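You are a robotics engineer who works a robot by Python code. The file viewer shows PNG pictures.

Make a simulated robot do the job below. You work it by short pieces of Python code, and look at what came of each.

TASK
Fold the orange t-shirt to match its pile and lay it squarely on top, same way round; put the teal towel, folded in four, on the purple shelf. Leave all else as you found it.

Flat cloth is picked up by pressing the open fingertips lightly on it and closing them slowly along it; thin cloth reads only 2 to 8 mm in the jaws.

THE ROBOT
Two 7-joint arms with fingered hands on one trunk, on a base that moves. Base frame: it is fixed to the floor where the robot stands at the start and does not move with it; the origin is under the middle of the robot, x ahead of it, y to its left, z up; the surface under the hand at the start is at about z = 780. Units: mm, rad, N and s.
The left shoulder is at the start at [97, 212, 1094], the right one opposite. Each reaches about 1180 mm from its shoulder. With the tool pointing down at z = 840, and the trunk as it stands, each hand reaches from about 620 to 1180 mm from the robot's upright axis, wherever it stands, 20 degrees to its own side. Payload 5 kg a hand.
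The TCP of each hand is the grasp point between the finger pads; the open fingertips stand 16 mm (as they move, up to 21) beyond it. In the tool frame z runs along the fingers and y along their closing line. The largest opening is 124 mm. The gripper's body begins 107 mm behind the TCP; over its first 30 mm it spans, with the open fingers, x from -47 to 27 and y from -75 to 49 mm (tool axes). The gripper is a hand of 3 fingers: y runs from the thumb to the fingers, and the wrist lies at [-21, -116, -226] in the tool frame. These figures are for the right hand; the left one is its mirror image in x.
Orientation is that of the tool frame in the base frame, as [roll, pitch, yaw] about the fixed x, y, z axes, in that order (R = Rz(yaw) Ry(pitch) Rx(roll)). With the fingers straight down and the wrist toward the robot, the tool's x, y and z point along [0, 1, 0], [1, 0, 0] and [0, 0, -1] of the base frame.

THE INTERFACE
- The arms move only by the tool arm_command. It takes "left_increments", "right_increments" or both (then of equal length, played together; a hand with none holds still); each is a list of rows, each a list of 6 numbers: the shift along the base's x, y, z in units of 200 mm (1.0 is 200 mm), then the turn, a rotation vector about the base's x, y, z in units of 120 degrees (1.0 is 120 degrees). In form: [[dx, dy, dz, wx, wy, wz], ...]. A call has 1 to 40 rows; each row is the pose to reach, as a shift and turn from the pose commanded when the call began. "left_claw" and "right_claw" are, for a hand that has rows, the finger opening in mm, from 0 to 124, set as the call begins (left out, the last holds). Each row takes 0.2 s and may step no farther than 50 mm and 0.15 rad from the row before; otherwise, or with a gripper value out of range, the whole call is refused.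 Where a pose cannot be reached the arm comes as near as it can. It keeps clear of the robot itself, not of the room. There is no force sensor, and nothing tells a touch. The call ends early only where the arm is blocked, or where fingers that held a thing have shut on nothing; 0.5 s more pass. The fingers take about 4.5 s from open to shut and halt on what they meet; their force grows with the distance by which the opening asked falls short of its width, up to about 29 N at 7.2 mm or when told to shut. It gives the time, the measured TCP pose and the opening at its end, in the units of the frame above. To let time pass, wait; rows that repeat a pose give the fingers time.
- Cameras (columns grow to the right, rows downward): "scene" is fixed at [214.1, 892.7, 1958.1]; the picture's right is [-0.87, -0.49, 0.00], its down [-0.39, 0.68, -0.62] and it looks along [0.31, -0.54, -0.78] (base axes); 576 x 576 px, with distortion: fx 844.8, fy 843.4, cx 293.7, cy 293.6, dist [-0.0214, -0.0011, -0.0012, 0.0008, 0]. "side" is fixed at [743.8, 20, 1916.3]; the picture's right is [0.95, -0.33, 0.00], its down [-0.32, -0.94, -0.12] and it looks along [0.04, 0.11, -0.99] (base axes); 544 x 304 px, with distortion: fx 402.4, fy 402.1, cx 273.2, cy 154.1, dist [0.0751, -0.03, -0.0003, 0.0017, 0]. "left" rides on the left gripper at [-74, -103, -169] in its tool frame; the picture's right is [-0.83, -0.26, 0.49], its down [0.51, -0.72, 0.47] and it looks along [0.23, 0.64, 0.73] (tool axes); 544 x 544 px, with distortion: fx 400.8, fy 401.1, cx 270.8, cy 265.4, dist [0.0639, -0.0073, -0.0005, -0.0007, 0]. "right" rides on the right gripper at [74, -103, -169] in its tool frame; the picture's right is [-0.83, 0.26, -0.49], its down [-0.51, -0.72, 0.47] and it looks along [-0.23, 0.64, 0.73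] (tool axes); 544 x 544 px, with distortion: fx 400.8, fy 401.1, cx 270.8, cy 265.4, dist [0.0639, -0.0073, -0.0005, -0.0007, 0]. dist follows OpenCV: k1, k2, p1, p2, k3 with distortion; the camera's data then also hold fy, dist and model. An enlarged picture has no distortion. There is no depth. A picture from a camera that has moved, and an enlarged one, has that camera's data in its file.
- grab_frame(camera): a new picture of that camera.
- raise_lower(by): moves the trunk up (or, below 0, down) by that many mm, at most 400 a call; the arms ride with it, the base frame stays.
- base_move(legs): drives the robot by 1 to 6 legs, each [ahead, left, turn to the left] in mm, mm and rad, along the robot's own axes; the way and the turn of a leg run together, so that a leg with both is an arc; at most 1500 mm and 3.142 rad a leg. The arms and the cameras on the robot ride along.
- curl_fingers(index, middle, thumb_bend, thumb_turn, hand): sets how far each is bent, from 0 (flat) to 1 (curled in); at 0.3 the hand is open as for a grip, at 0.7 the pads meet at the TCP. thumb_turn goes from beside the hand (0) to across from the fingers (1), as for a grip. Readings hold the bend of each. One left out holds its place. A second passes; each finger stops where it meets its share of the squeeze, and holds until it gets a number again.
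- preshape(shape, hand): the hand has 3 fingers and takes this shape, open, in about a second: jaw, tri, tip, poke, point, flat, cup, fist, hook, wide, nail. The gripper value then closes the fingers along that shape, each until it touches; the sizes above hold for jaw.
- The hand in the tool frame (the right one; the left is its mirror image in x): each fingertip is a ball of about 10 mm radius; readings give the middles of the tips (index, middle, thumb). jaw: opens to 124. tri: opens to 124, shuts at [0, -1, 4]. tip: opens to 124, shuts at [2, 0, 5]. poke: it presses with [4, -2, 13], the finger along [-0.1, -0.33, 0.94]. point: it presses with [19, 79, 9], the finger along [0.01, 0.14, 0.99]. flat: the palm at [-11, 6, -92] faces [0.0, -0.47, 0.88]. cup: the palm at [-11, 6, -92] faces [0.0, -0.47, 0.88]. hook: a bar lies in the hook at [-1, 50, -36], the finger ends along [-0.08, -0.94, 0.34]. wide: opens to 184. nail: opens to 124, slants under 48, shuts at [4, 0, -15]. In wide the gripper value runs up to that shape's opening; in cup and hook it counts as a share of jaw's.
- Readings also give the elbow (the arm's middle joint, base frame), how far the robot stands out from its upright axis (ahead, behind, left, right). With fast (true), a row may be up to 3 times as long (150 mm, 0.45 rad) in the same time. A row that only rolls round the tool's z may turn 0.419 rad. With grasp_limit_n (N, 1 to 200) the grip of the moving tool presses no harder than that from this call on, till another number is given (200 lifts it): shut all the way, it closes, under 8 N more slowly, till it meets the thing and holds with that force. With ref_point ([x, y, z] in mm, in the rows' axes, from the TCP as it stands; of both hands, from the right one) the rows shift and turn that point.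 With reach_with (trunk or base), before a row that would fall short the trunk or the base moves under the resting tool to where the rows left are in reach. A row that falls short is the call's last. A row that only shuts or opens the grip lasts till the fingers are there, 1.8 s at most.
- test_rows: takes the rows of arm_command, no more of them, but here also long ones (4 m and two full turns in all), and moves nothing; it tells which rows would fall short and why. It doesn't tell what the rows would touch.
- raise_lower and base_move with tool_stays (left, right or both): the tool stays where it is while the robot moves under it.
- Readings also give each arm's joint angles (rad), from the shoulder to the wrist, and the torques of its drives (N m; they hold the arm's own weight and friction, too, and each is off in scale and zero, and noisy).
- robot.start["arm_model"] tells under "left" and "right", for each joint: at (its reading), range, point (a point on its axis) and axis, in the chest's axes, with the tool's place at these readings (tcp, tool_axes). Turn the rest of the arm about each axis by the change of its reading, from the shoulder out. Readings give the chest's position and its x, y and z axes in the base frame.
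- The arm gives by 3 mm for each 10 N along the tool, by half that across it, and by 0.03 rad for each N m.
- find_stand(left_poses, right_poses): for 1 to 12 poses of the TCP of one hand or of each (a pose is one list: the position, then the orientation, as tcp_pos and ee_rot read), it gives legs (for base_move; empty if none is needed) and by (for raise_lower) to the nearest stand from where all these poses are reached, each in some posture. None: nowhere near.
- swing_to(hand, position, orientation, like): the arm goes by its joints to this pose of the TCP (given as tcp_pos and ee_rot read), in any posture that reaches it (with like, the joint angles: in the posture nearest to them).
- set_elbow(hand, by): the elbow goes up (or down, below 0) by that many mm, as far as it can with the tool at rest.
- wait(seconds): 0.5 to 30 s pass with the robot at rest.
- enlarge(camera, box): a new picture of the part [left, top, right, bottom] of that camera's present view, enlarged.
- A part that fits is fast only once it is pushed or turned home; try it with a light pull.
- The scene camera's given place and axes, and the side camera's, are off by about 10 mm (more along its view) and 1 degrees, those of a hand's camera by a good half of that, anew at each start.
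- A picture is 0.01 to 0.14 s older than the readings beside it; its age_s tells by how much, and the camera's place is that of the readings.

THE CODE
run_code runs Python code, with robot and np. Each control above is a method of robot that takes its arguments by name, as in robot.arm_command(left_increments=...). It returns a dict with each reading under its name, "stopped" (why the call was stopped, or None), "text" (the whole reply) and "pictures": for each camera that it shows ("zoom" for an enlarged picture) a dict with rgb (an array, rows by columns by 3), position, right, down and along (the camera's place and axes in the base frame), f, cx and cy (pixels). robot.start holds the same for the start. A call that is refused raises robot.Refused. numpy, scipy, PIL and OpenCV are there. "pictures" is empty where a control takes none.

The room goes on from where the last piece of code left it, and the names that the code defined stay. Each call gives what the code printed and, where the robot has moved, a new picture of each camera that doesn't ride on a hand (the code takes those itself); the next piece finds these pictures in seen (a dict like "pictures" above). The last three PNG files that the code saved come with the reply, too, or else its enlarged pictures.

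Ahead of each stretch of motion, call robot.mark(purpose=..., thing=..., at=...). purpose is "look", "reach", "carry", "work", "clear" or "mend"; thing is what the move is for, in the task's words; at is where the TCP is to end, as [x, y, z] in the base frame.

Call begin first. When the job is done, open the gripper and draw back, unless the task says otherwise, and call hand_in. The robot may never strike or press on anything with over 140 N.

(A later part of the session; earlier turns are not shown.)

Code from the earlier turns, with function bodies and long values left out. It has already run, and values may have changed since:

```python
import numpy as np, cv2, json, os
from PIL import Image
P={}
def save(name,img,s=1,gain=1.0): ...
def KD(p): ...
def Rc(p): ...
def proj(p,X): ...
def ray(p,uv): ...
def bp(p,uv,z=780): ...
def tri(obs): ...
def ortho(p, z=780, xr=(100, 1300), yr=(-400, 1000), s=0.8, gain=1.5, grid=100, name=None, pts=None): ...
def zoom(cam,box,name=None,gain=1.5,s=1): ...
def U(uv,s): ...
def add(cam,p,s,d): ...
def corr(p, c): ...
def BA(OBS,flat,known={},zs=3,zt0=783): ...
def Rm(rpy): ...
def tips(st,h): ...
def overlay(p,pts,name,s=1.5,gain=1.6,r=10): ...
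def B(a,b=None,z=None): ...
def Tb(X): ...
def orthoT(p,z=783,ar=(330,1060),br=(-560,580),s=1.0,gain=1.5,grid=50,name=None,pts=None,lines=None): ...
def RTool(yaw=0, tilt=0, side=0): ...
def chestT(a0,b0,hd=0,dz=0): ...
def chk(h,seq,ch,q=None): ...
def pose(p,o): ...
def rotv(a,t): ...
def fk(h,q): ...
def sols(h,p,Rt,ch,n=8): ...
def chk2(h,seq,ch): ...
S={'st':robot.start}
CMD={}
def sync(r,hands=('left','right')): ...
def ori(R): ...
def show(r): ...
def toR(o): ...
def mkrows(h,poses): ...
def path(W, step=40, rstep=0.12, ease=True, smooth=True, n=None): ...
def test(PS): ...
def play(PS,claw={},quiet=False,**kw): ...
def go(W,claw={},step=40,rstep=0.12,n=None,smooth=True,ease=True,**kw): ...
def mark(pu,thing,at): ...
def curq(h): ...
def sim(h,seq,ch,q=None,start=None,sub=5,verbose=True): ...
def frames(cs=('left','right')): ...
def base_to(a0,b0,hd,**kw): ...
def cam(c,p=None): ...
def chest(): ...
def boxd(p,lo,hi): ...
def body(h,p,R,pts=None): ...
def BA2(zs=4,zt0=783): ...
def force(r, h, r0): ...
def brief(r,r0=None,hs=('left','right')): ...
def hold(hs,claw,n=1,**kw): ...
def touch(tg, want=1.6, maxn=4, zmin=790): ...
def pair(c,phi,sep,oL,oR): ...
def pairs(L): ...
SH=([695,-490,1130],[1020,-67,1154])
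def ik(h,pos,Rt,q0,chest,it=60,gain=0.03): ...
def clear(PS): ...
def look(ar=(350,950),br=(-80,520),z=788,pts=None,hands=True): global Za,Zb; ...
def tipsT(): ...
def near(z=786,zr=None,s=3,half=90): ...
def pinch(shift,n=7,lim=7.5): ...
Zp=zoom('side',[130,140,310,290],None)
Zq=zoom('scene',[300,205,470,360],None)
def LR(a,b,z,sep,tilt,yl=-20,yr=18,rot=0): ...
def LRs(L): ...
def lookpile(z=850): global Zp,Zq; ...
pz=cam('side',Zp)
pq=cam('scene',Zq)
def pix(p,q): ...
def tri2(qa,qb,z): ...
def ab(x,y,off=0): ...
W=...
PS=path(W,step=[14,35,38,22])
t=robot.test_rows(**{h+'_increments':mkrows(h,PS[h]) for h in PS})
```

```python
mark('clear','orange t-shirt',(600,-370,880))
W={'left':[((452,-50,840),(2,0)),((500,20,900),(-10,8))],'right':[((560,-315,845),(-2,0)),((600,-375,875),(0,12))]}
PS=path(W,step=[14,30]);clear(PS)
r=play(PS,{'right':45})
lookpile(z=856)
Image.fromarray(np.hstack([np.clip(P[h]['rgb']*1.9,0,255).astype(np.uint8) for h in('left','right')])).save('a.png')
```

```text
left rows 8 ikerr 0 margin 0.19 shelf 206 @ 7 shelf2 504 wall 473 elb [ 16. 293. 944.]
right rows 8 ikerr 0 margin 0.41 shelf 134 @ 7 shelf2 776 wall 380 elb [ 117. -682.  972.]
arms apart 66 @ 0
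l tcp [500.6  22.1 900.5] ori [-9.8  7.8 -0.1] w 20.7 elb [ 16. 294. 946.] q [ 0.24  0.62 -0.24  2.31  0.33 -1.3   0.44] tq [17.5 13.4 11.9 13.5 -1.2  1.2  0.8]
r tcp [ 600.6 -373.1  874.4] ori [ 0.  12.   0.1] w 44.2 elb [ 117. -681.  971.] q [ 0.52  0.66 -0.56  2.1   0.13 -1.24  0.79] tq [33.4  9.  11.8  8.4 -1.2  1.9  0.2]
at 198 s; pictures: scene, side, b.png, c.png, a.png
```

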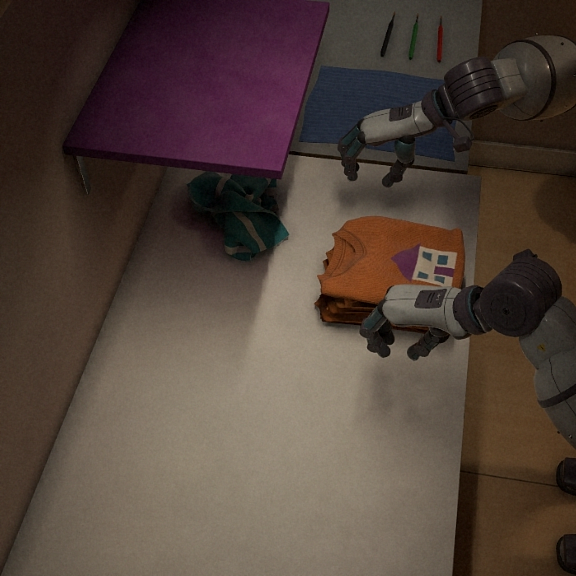

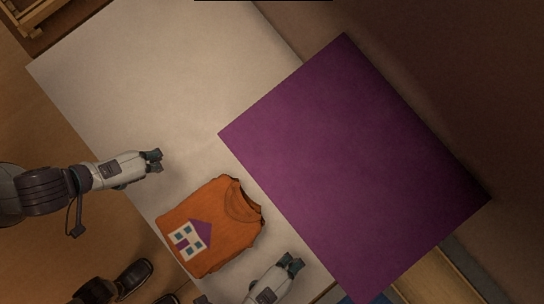

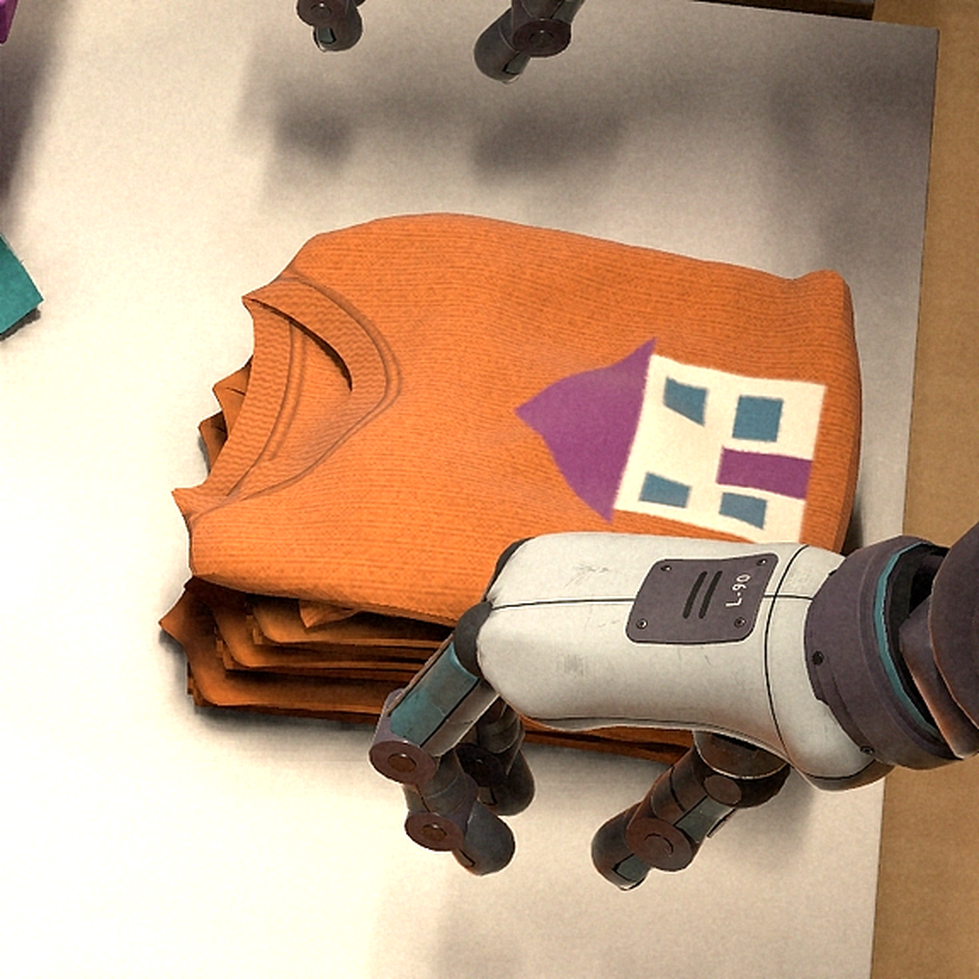

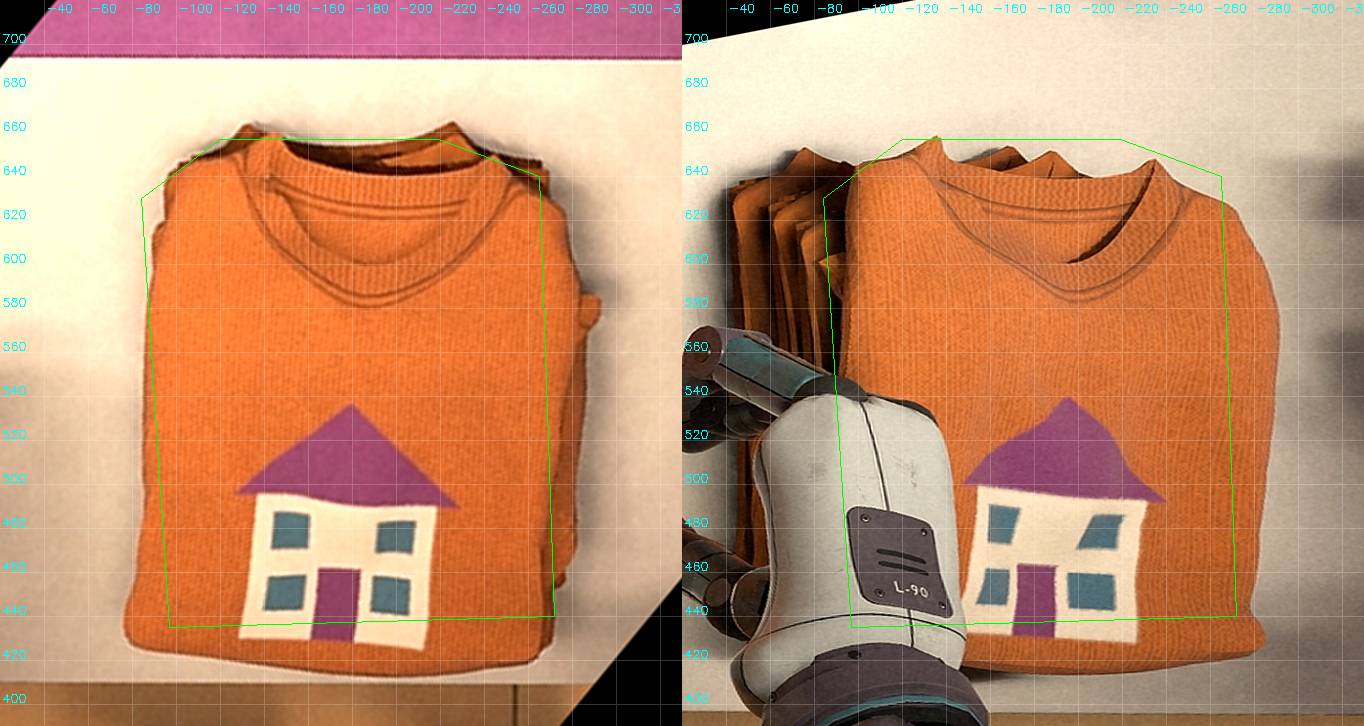

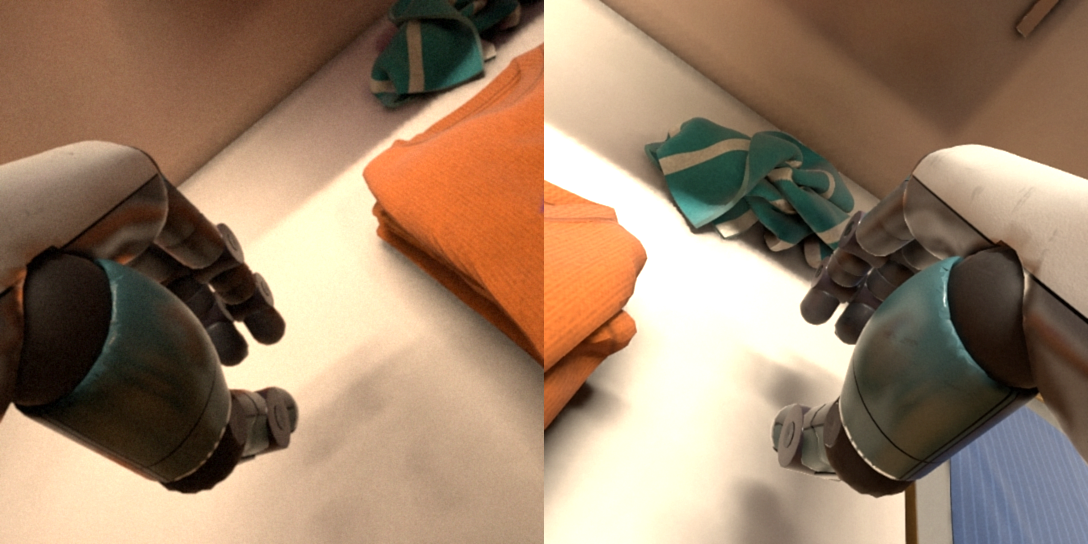

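```python
Zr=zoom('right',[90,90,330,300],'a.png',2.2,1.8)
Zt=zoom('scene',[175,155,305,275],'b.png',3,1.6)
orthoT(cam('right',Zr),z=795,ar=(680,1020),br=(-520,-160),s=2.6,grid=50,gain=2.2,name='c.png')
```

```text
at 198 s; pictures: a.png, b.png, c.png
```

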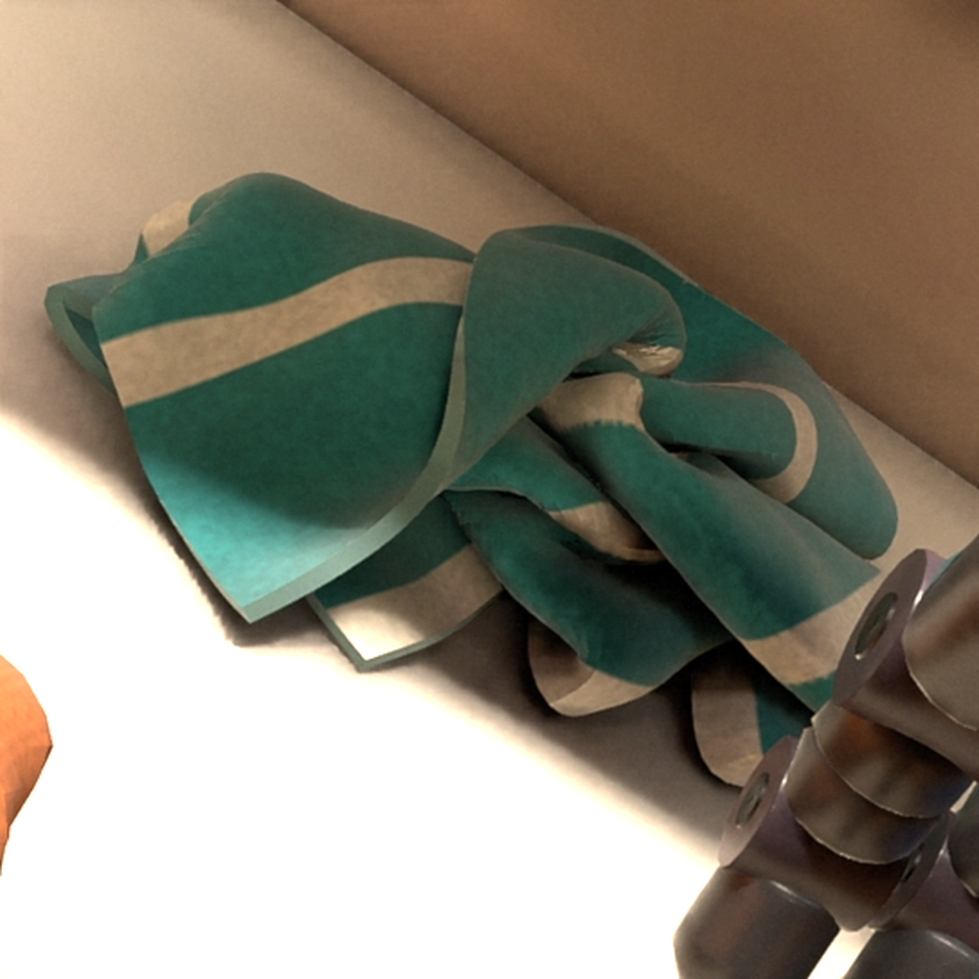

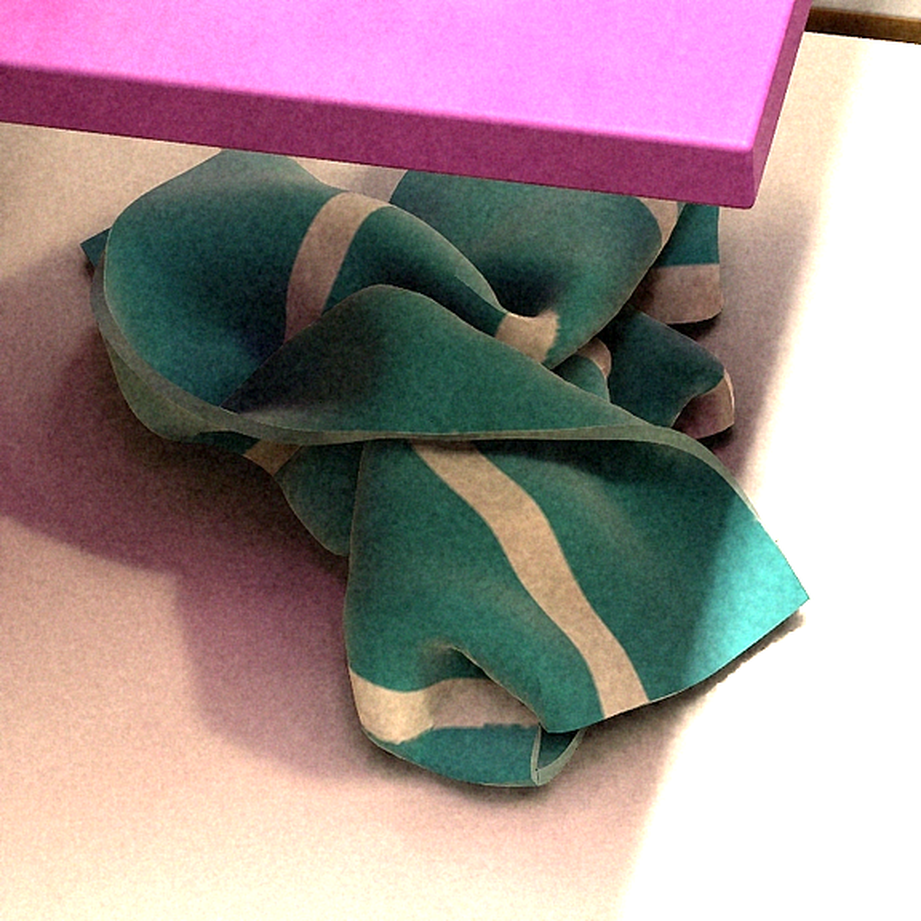

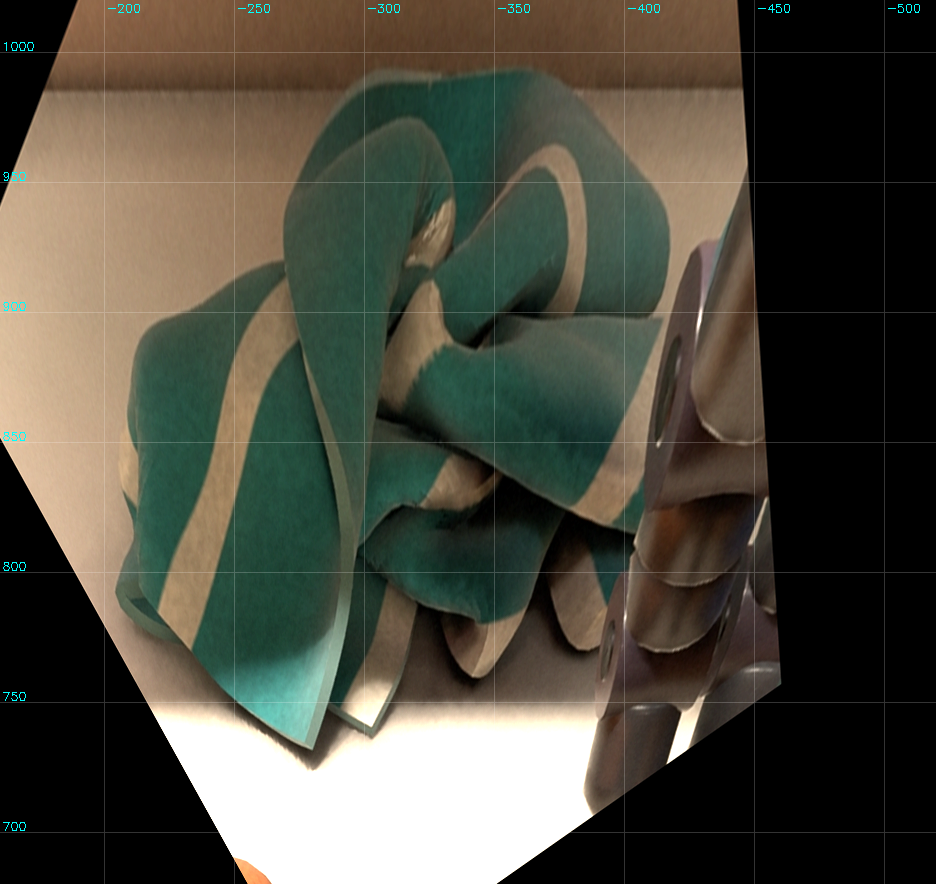

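```python
pr=cam('right',Zr);pt=cam('scene',Zt)
for nm,a_,b_ in [('C1',(250,622),(808,598)),('stripe1a',(124,407),(648,700)),('stripe1b',(101,343),(603,718)),('s1 top a',(465,305),(468,441)),('s1 top b',(473,262),(410,441))]:
    X_,e=tri([(pr,U(a_,1.8)),(pt,U(b_,1.6))]);print(nm,Tb(X_).round(0),e)
print('C3',Tb(bp(pr,U((365,668),1.8),785)))
W={'right':[((680,-320,860),(10,10)),((752,-274,835),(18,8))]}
PS=path(W,step=[35,25]);clear(PS);t=robot.test_rows(right_increments=mkrows('right',PS['right']));print(t['text'][:200])
```

```text
C1 [ 735. -279.  792.] [0.6, 0.6]
stripe1a [ 769. -233.  796.] [0.4, 0.4]
stripe1b [ 778. -222.  800.] [0.5, 0.5]
s1 top a [ 824. -281.  832.] [1.4, 1.4]
s1 top b [ 838. -276.  835.] [1.1, 1.1]
C3 [[ 750.092 -303.618  785.   ]]
right rows 9 ikerr 0 margin 0.44 shelf 41 @ 8 shelf2 779 wall 219 elb [ 260. -593.  991.]
arms apart 217 @ 6
every row is in reach
right fingertips at the last pose, as now bent (base frame): [[820.0, 29.0, 834.0], [835.0, 10.0, 834.0], [775.0, -17.0, 826.0]]
at 198 s; pictures: scene, side
```

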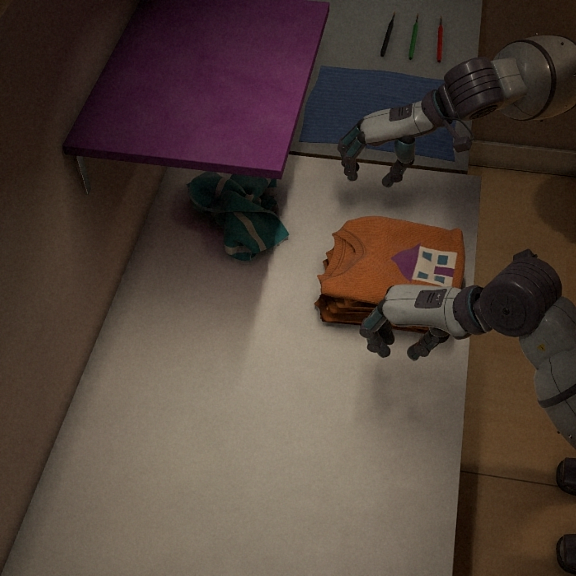

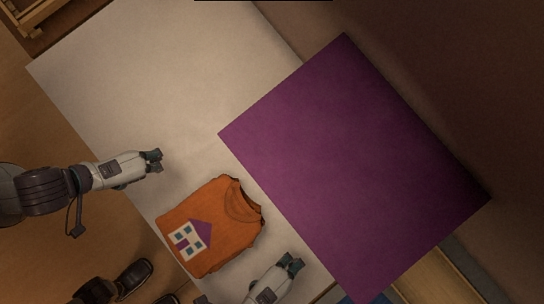

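```python
W={'right':[((680,-320,860),(10,11)),((750,-274,832),(20,10))]}
PS=path(W,step=[35,25])
mark('reach','teal towel',(750,-274,803))
r=play(PS,{'right':38});r0=r;print(tipsT()[3:].round(0))
frames(('right',));save('a.png',P['right']['rgb'],1.5,2)
orthoT(cam('right'),z=796,ar=(680,860),br=(-360,-180),s=3.5,pts=tipsT()[3:],grid=20,gain=2,name='b.png')
```

```text
l tcp [500.4  22.  900.4] ori [-9.7  7.9 -0.1] w 20.7 elb [ 16. 294. 945.] q [ 0.24  0.62 -0.24  2.32  0.33 -1.3   0.44] tq [18.2 15.  12.4 12.8 -1.   1.1  0.8]
r tcp [ 750.4 -272.4  831.3] ori [19.8  9.9 -0.2] w 39.1 elb [ 253. -599.  989.] q [ 0.85  0.48 -0.74  1.6   0.43 -0.96  0.39] tq [50.4  4.1 14.4  7.9 -0.3  2.   0.3]
[[ 775. -254.  831.]
 [ 783. -275.  832.]
 [ 723. -282.  823.]]
at 200 s; pictures: scene, side, a.png, b.png
```

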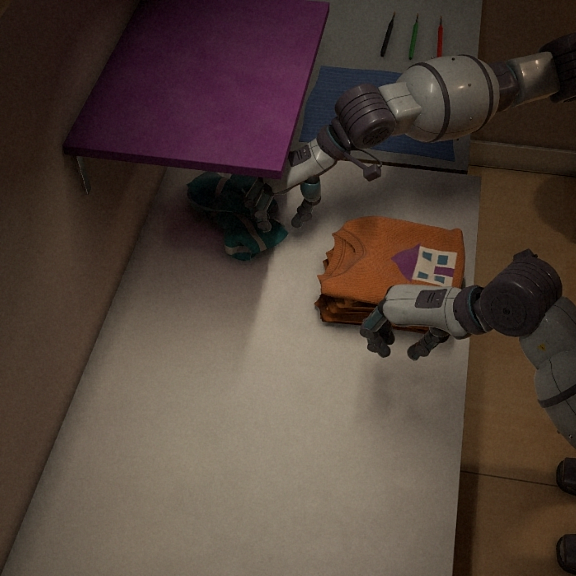

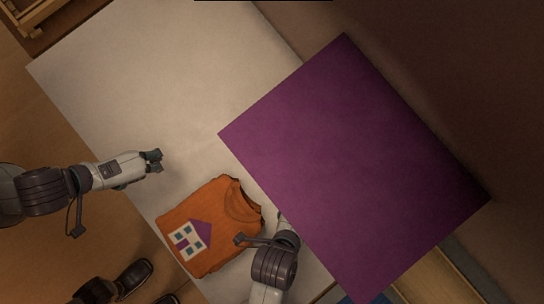

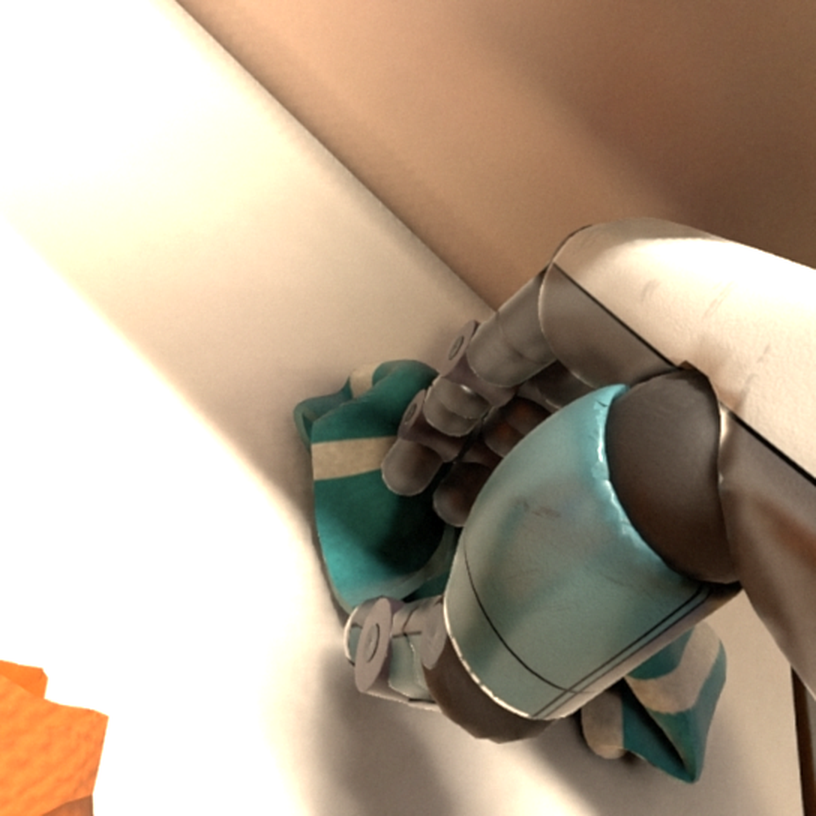

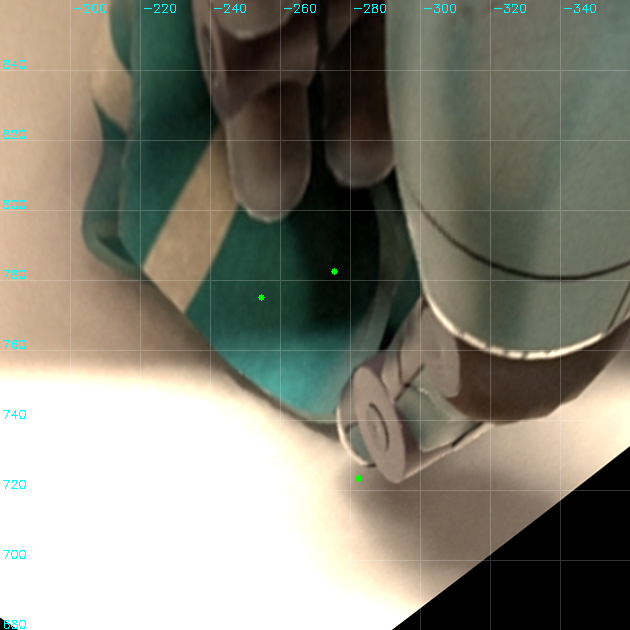

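```python
r=touch({'right':((752,-272,802),(20,10))},want=1.2,zmin=794);brief(r,r0,['right'])
mark('work','teal towel',(760,-269,802))
r=pinch({'right':(8,3,0)},n=9);brief(r,r0,['right'])
frames(('right',));a=np.clip(P['right']['rgb']*1.8,0,255).astype(np.uint8)
r=go({'right':[((762,-266,820),(20,14)),((775,-240,862),(20,26))]},step=[10,18],quiet=True);brief(r,r0,['right'])
frames();Image.fromarray(np.hstack([a]+[np.clip(P[h]['rgb']*1.8,0,255).astype(np.uint8) for h in('right','left')])).save('a.png')
Zt=zoom('scene',[175,145,325,295],'b.png',2.6,1.6)
```

```text
{'right': (np.float64(802.0), np.float64(805.0))}
r cmd [ 752. -272.  802.] tcp [ 751.7 -269.9  805. ] w 39.1 tips [[8.4, 29.0, 5.1], [-13.8, 28.9, 4.8], [-0.2, -29.8, 2.9]] bend [0.58, 0.58, 0.57, 1.0] F [ 3.3 -2.8  4.9]
r cmd [ 760. -269.  802.] tcp [ 759.5 -266.8  804.1] w 0.0 tips [[8.1, 3.0, 5.1], [-16.4, 10.2, 4.5], [-0.9, -7.4, 2.5]] bend [0.7, 0.7, 0.7, 1.0] F [-3.3 -3.5  4.9]
r cmd [ 775. -240.  862.] tcp [ 774.9 -238.1  861.5] w 0.0 tips [[9.4, 3.9, 5.5], [-16.4, 10.2, 4.5], [-1.8, -8.1, 3.6]] bend [0.7, 0.7, 0.7, 1.0] F [ 6.5 -0.9 -1.6]
at 208 s; pictures: scene, side, a.png, b.png
```

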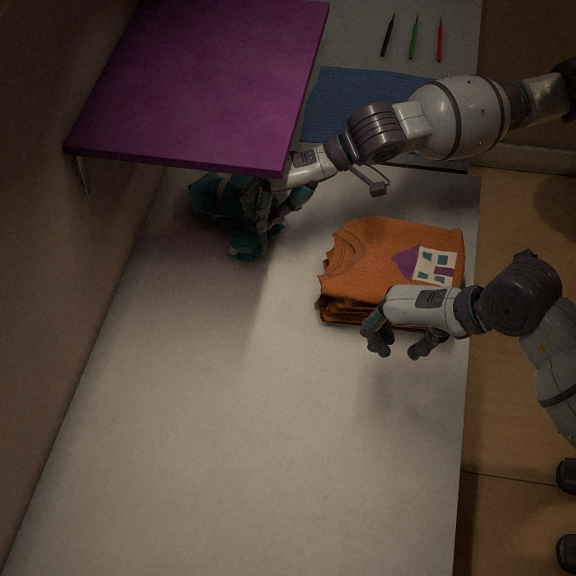

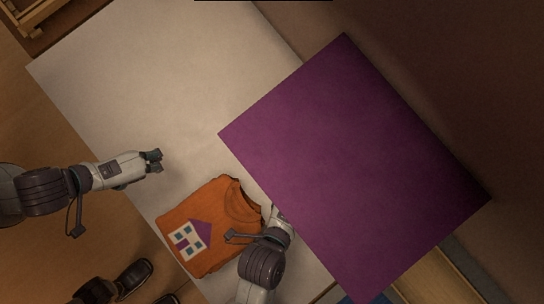

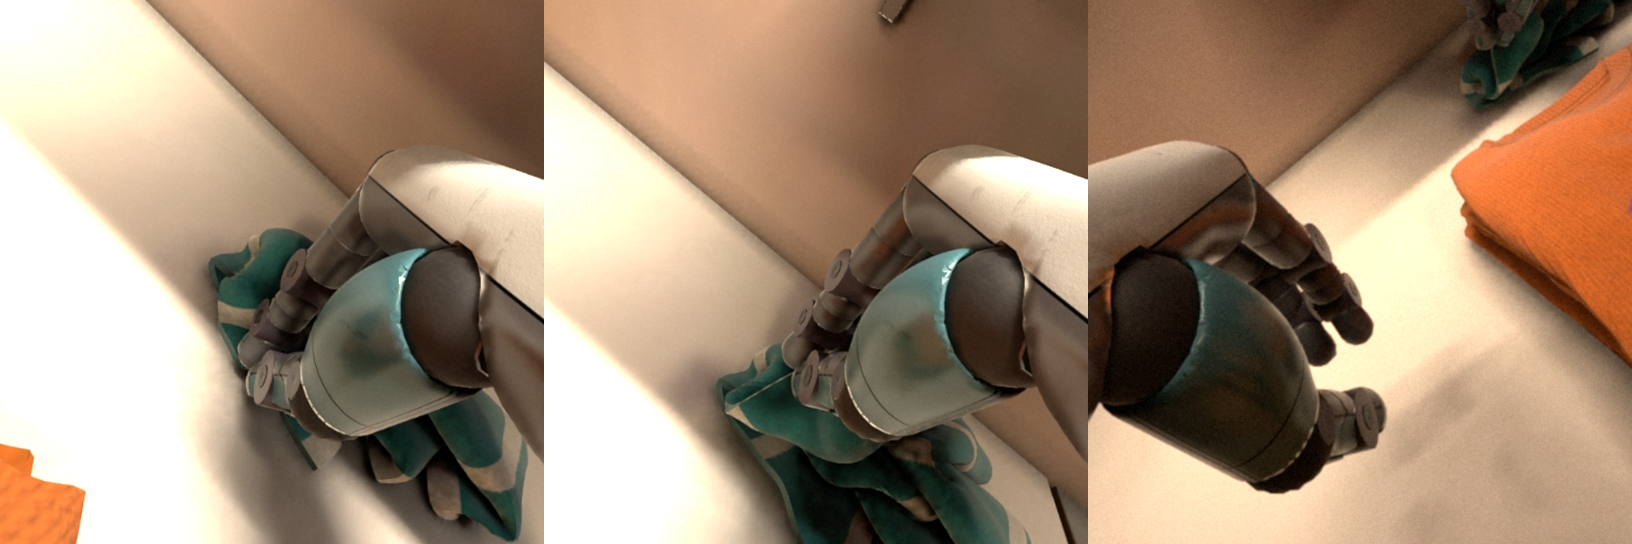

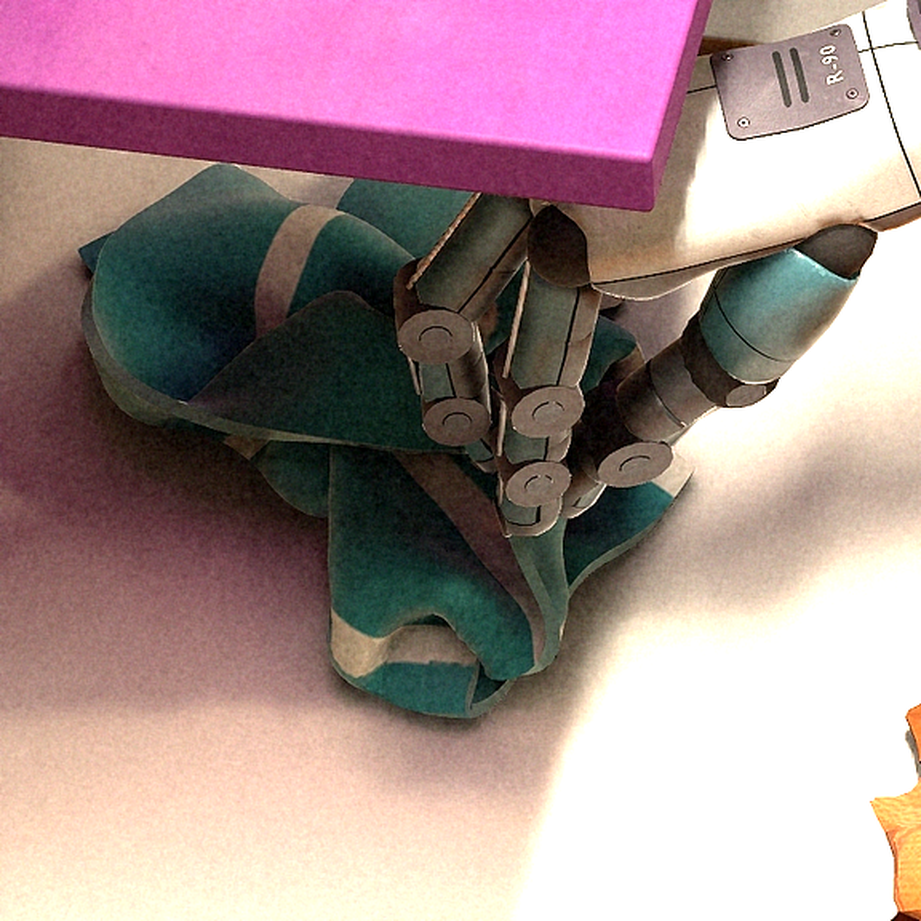

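```python
import inspect
frames(('left','right','scene','side'))
Image.fromarray(np.hstack([np.clip(P[h]['rgb']*1.5,0,255).astype(np.uint8) for h in('left','right')])).save('a.png')
Image.fromarray(cv2.resize(np.clip(P['scene']['rgb']*1.3,0,255).astype(np.uint8),None,fx=1.7,fy=1.7,interpolation=cv2.INTER_CUBIC)).save('b.png')
Image.fromarray(cv2.resize(np.clip(P['side']['rgb']*1.3,0,255).astype(np.uint8),None,fx=2,fy=2,interpolation=cv2.INTER_CUBIC)).save('c.png')
print(S['st']['text'])
```

```text
time_s: 208.0
left_tcp_pos: [462.3, 192.5, 900.4]
left_ee_rot: [3.004, 0.002, 1.752]
left_gripper_width: 20.7
left_shape: jaw
left_bend: [0.62, 0.63, 0.63, 1.0]
left_fingertips: [[-7.5, 21.0, 4.9], [16.3, 19.4, 5.1], [0.0, -21.9, 2.9]]
left_joint angles: [0.237, 0.621, -0.237, 2.318, 0.332, -1.299, 0.436]
left_joint torques: [18.43, 14.06, 11.36, 12.88, -0.99, 1.05, 0.77]
left_elbow: [-86.0, 282.1, 944.8]
right_tcp_pos: [809.5, 42.7, 861.5]
right_ee_rot: [2.689, 0.0, 2.269]
right_gripper_width: 0.0
right_shape: jaw
right_bend: [0.7, 0.7, 0.7, 1.0]
right_fingertips: [[9.4, 3.9, 5.5], [-16.4, 10.2, 4.5], [-1.8, -8.1, 3.6]]
right_joint angles: [0.766, 0.422, -0.682, 1.627, 0.215, -0.723, 0.461]
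right_joint torques: [48.13, 2.31, 13.03, 9.98, -0.21, 2.16, 0.25]
right_elbow: [413.1, -463.1, 961.0]
right joints allow a turn about the tool's z of: [3.491, -0.698]
trunk travel left (down, up): [-524.0, 40.0]
robot x, y, heading: [27.3, -193.7, 0.349]
stands out: [860.0, 260.0, 570.0, 480.0]
chest position: [41.4, -186.3, 1344.7]
chest axes: [[0.9051, 0.3293, -0.269], [-0.3419, 0.9398, 0.0001], [0.2528, 0.0919, 0.9631]]
at 208 s; pictures: a.png, b.png, c.png
```

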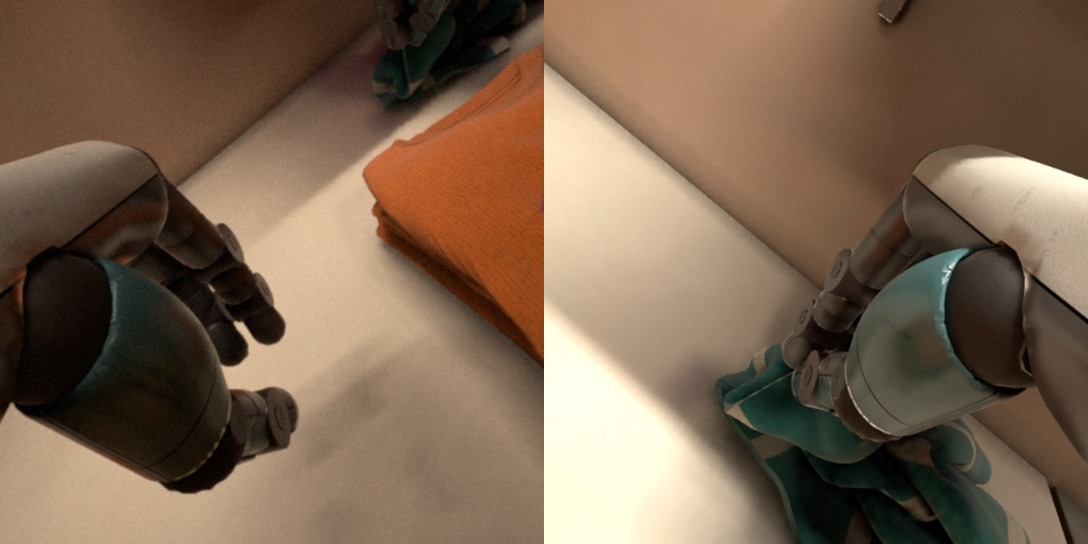

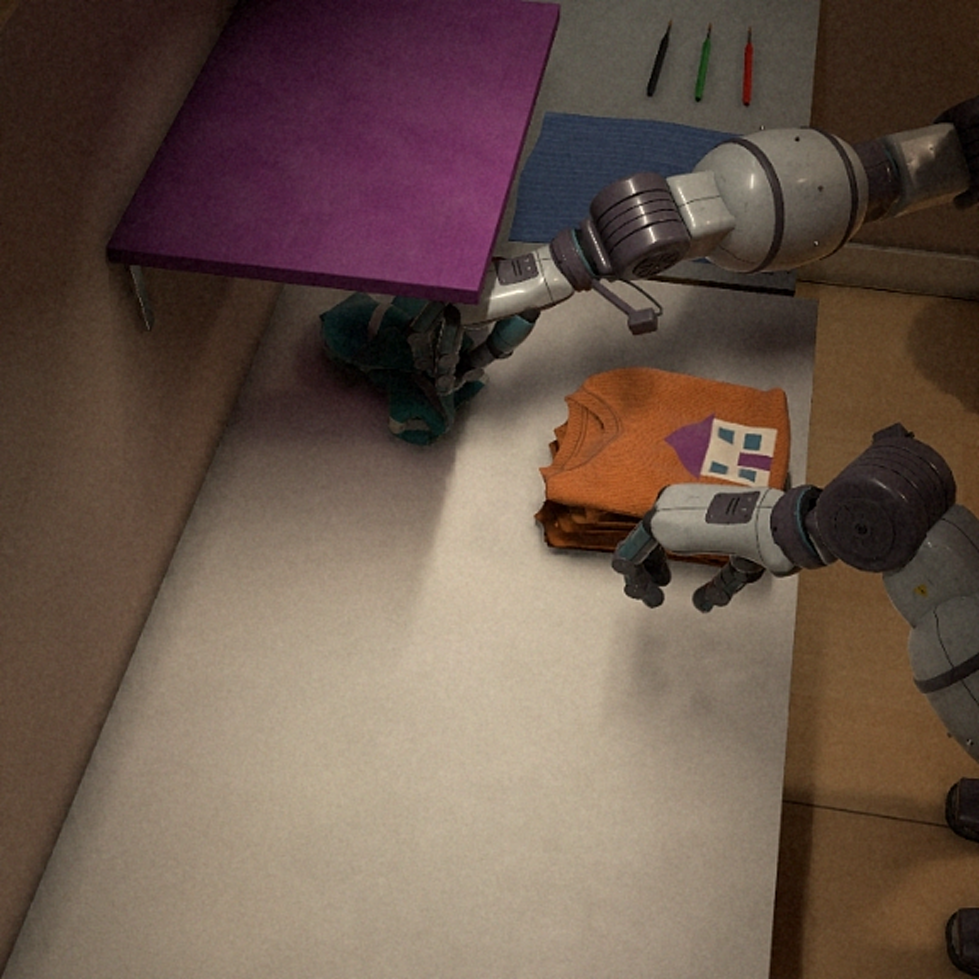

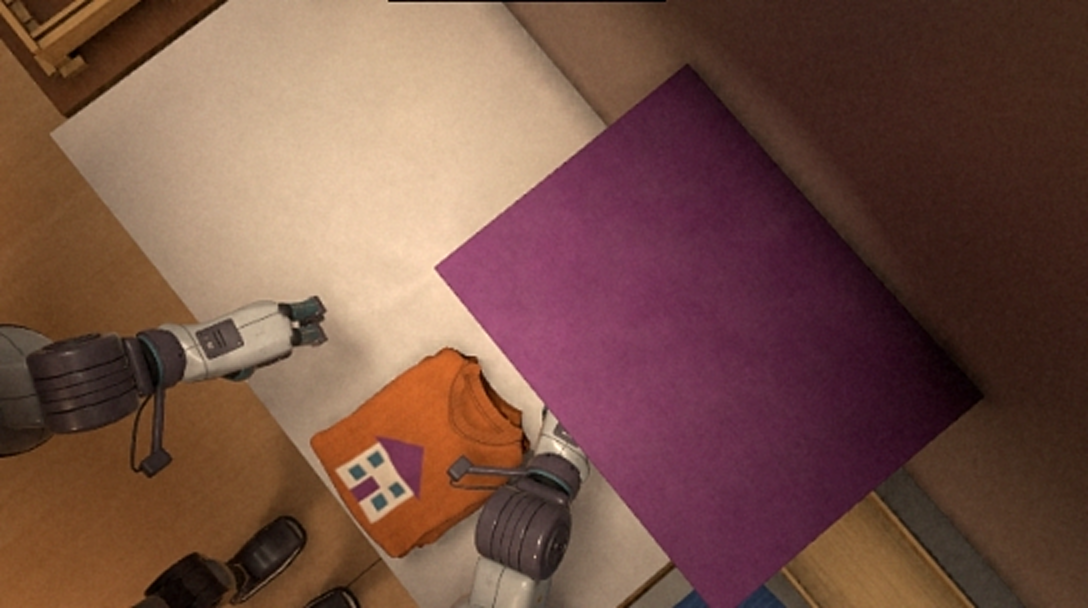

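```python
zoom('scene',[180,150,310,280],'a.png',gain=2.5)
zoom('left',[350,0,544,130],'b.png',gain=3)
zoom('right',[150,280,370,500],'c.png',gain=2)
```

```text
at 208 s; pictures: a.png, b.png, c.png
```

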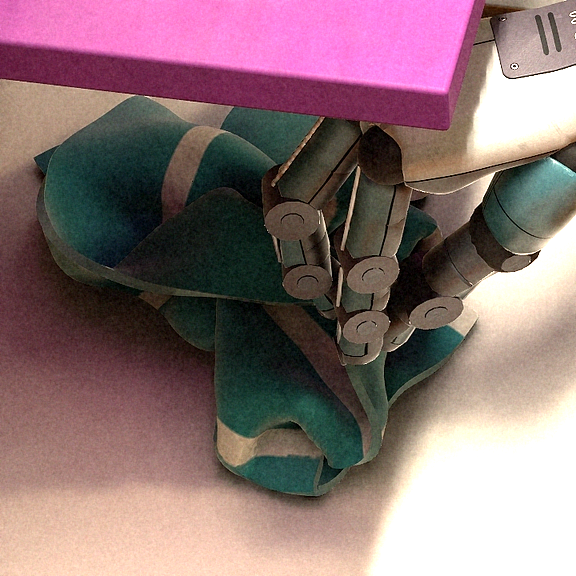

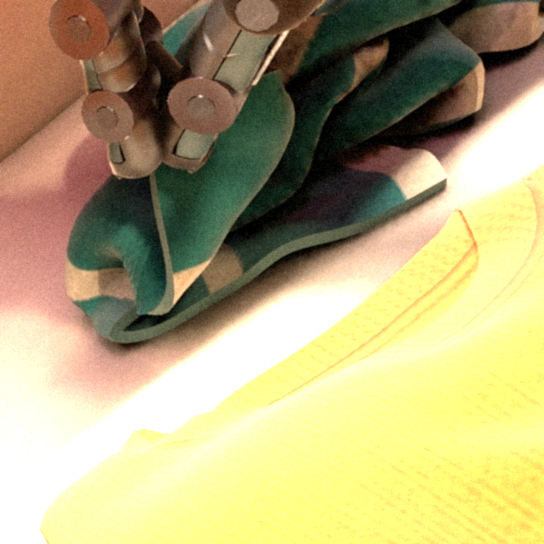

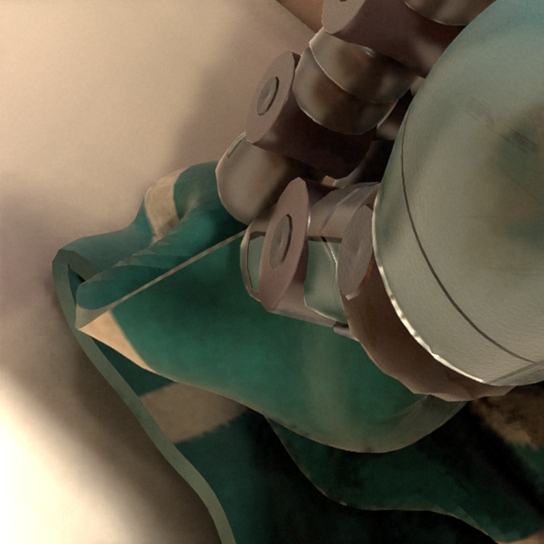

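```python
PS=path({'right':[((795,-195,878),(18,27)),((800,-130,885),(14,27))]},step=25)
clear(PS)
print(robot.test_rows(right_increments=mkrows('right',PS['right']))['text'][:200])
mark('carry','teal towel',(800,-130,885))
r=play(PS)
brief(r)
frames(('left','right','scene','side'))
zoom('scene',[150,130,350,330],'a.png',gain=2.0)
Image.fromarray(np.hstack([np.clip(P[h]['rgb']*1.5,0,255).astype(np.uint8) for h in('left','right')])).save('b.png')
```

```text
right rows 7 ikerr 0 margin 0.57 shelf 51 @ 5 shelf2 637 wall 192 elb [ 259. -461.  944.]
arms apart 104 @ 6
every row is in reach
right fingertips at the last pose, as now bent (base frame): [[795.0, 165.0, 882.0], [814.0, 148.0, 886.0], [792.0, 150.0, 878.0]]
l tcp [500.1  22.3 900.3] ori [-9.7  7.9 -0.1] w 20.7 elb [ 16. 294. 945.] q [ 0.24  0.62 -0.24  2.32  0.33 -1.3   0.44] tq [17.3 14.6 12.4 13.1 -1.   1.2  0.6]
r tcp [ 799.8 -128.2  884.6] ori [14.4 26.8  0. ] w 0.0 elb [ 260. -462.  946.] q [ 0.81  0.18 -0.68  1.53 -0.06 -0.84  0.58] tq [48.8 -4.8  9.1 10.2 -0.4  2.2  0.3]
l cmd [500.  20. 900.] tcp [500.1  22.3 900.3] w 20.7 tips [[-7.5, 21.0, 4.9], [16.3, 19.4, 5.1], [0.0, -21.9, 2.9]] bend [0.62, 0.63, 0.63, 1.0] F 
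r cmd [ 800. -130.  885.] tcp [ 799.8 -128.2  884.6] w 0.0 tips [[9.4, 3.9, 5.5], [-16.4, 10.2, 4.5], [-1.8, -8.1, 3.6]] bend [0.7, 0.7, 0.7, 1.0] F
at 210 s; pictures: scene, side, a.png, b.png
```

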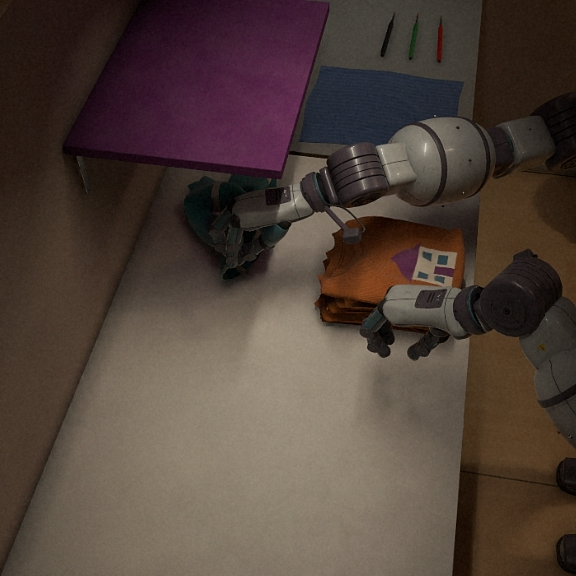

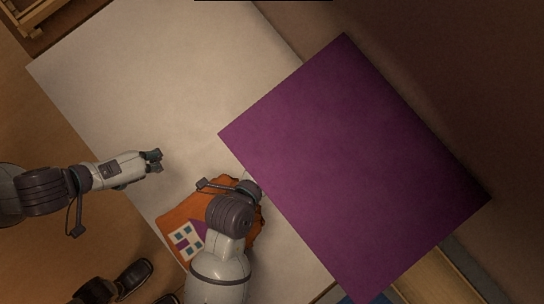

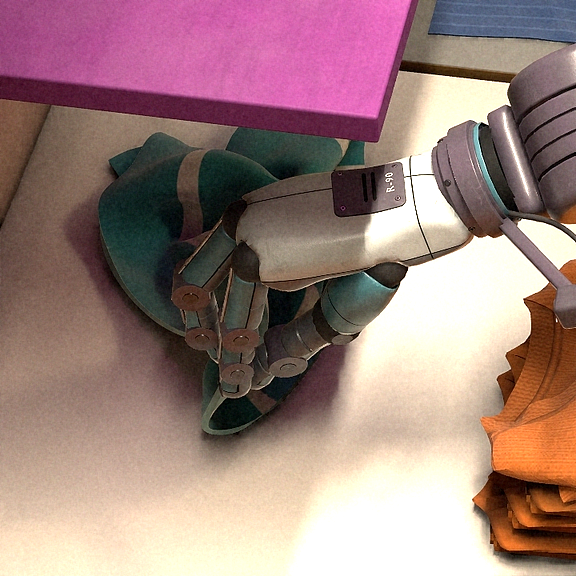

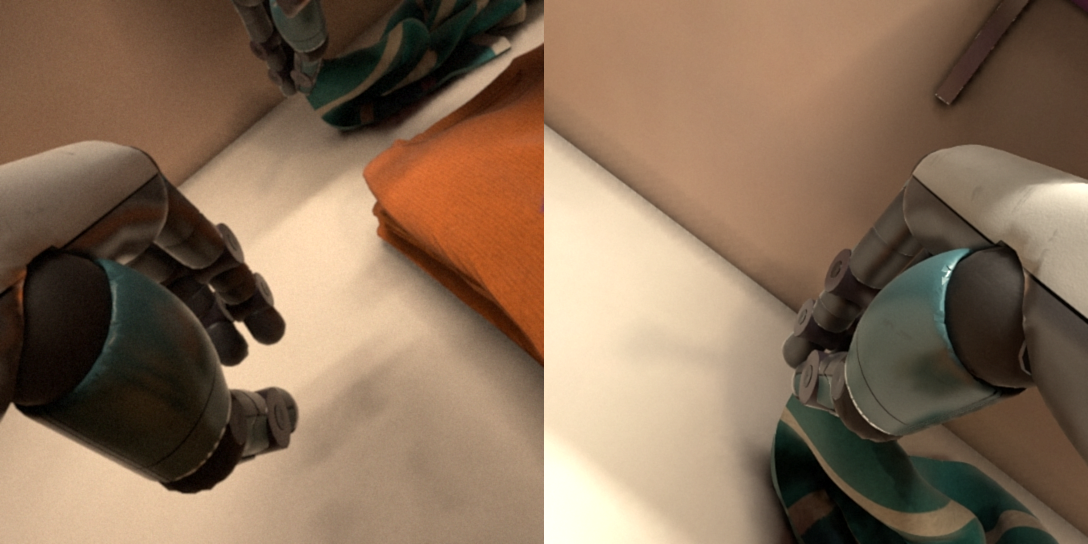

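```python
ch=chest();q=curq('right');p,R=CMD['right'];q,e,er,pts=ik('right',p,R,q,ch,it=14);bd=body('right',p,R,pts)
for u in np.linspace(0,1,6):
    d=np.array([41,392,0])*u
    print(u,round(min(boxd(c+d,*SH)-r_ for c,r_ in bd)), round(min(boxd(c+d,np.array([413,-292,783]),np.array([660,-78,882]))-r_ for c,r_ in bd)))
print(SH)
mark('carry','teal towel',(841,262,885))
r=base_to(0,200,0)
look(ar=(400,1020),br=(-300,520))
```

```text
0.0 51 33
0.2 48 30
0.4 48 30
0.6000000000000001 80 30
0.8 137 41
1.0 184 54
([695, -490, 1130], [1020, -67, 1154])
l tcp [540.2 411.5 900.6] ori [-9.7  7.9 -0.1] w 20.7 elb [ 55. 684. 945.] q [ 0.24  0.62 -0.24  2.32  0.33 -1.3   0.44] tq [19.2 13.8 11.2 13.1 -1.2  1.   0.8]
r tcp [840.6 261.9 884.9] ori [13.9 26.9  0.1] w 0.0 elb [301. -71. 945.] q [ 0.81  0.17 -0.68  1.53 -0.07 -0.85  0.58] tq [51.2 -6.2  9.9  9.8 -0.3  2.3  0.2]
base [  1.2 203.7   0. ] -0.0
at 214 s; pictures: scene, side, a.png
```

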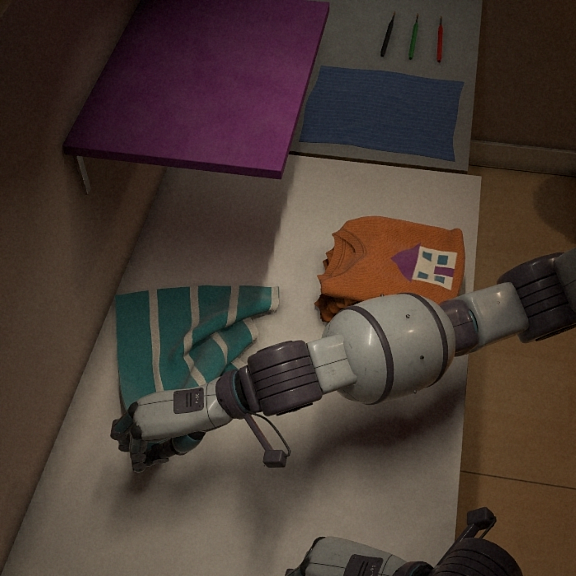

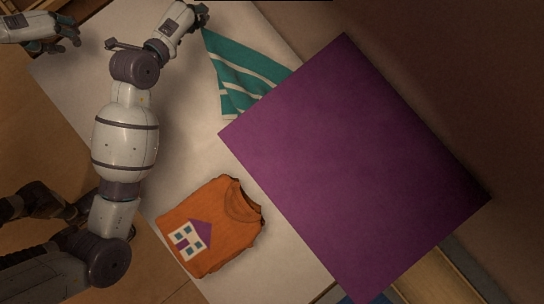

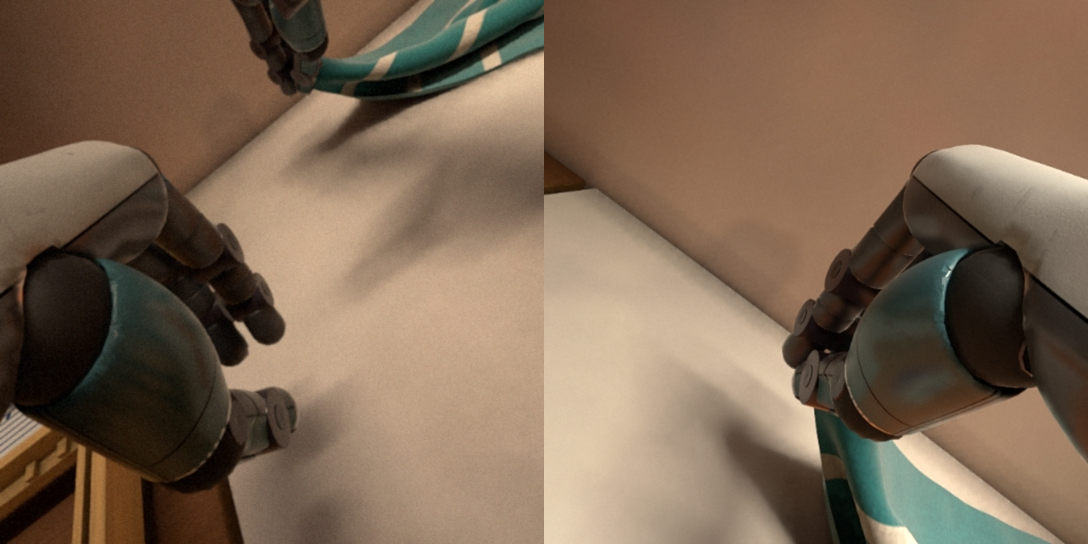

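```python
Zs=zoom('scene',[80,260,320,500],'a.png',gain=1.8)
Zd=zoom('side',[170,0,330,140],'b.png',gain=1.5)
a=orthoT(cam('side',Zd),z=788,ar=(600,1030),br=(-200,330),s=1.5);b=orthoT(cam('scene',Zs),z=788,ar=(600,1030),br=(-200,330),s=1.5)
Image.fromarray(np.hstack([a,b])).save('c.png')
```

```text
at 214 s; pictures: a.png, b.png, c.png
```

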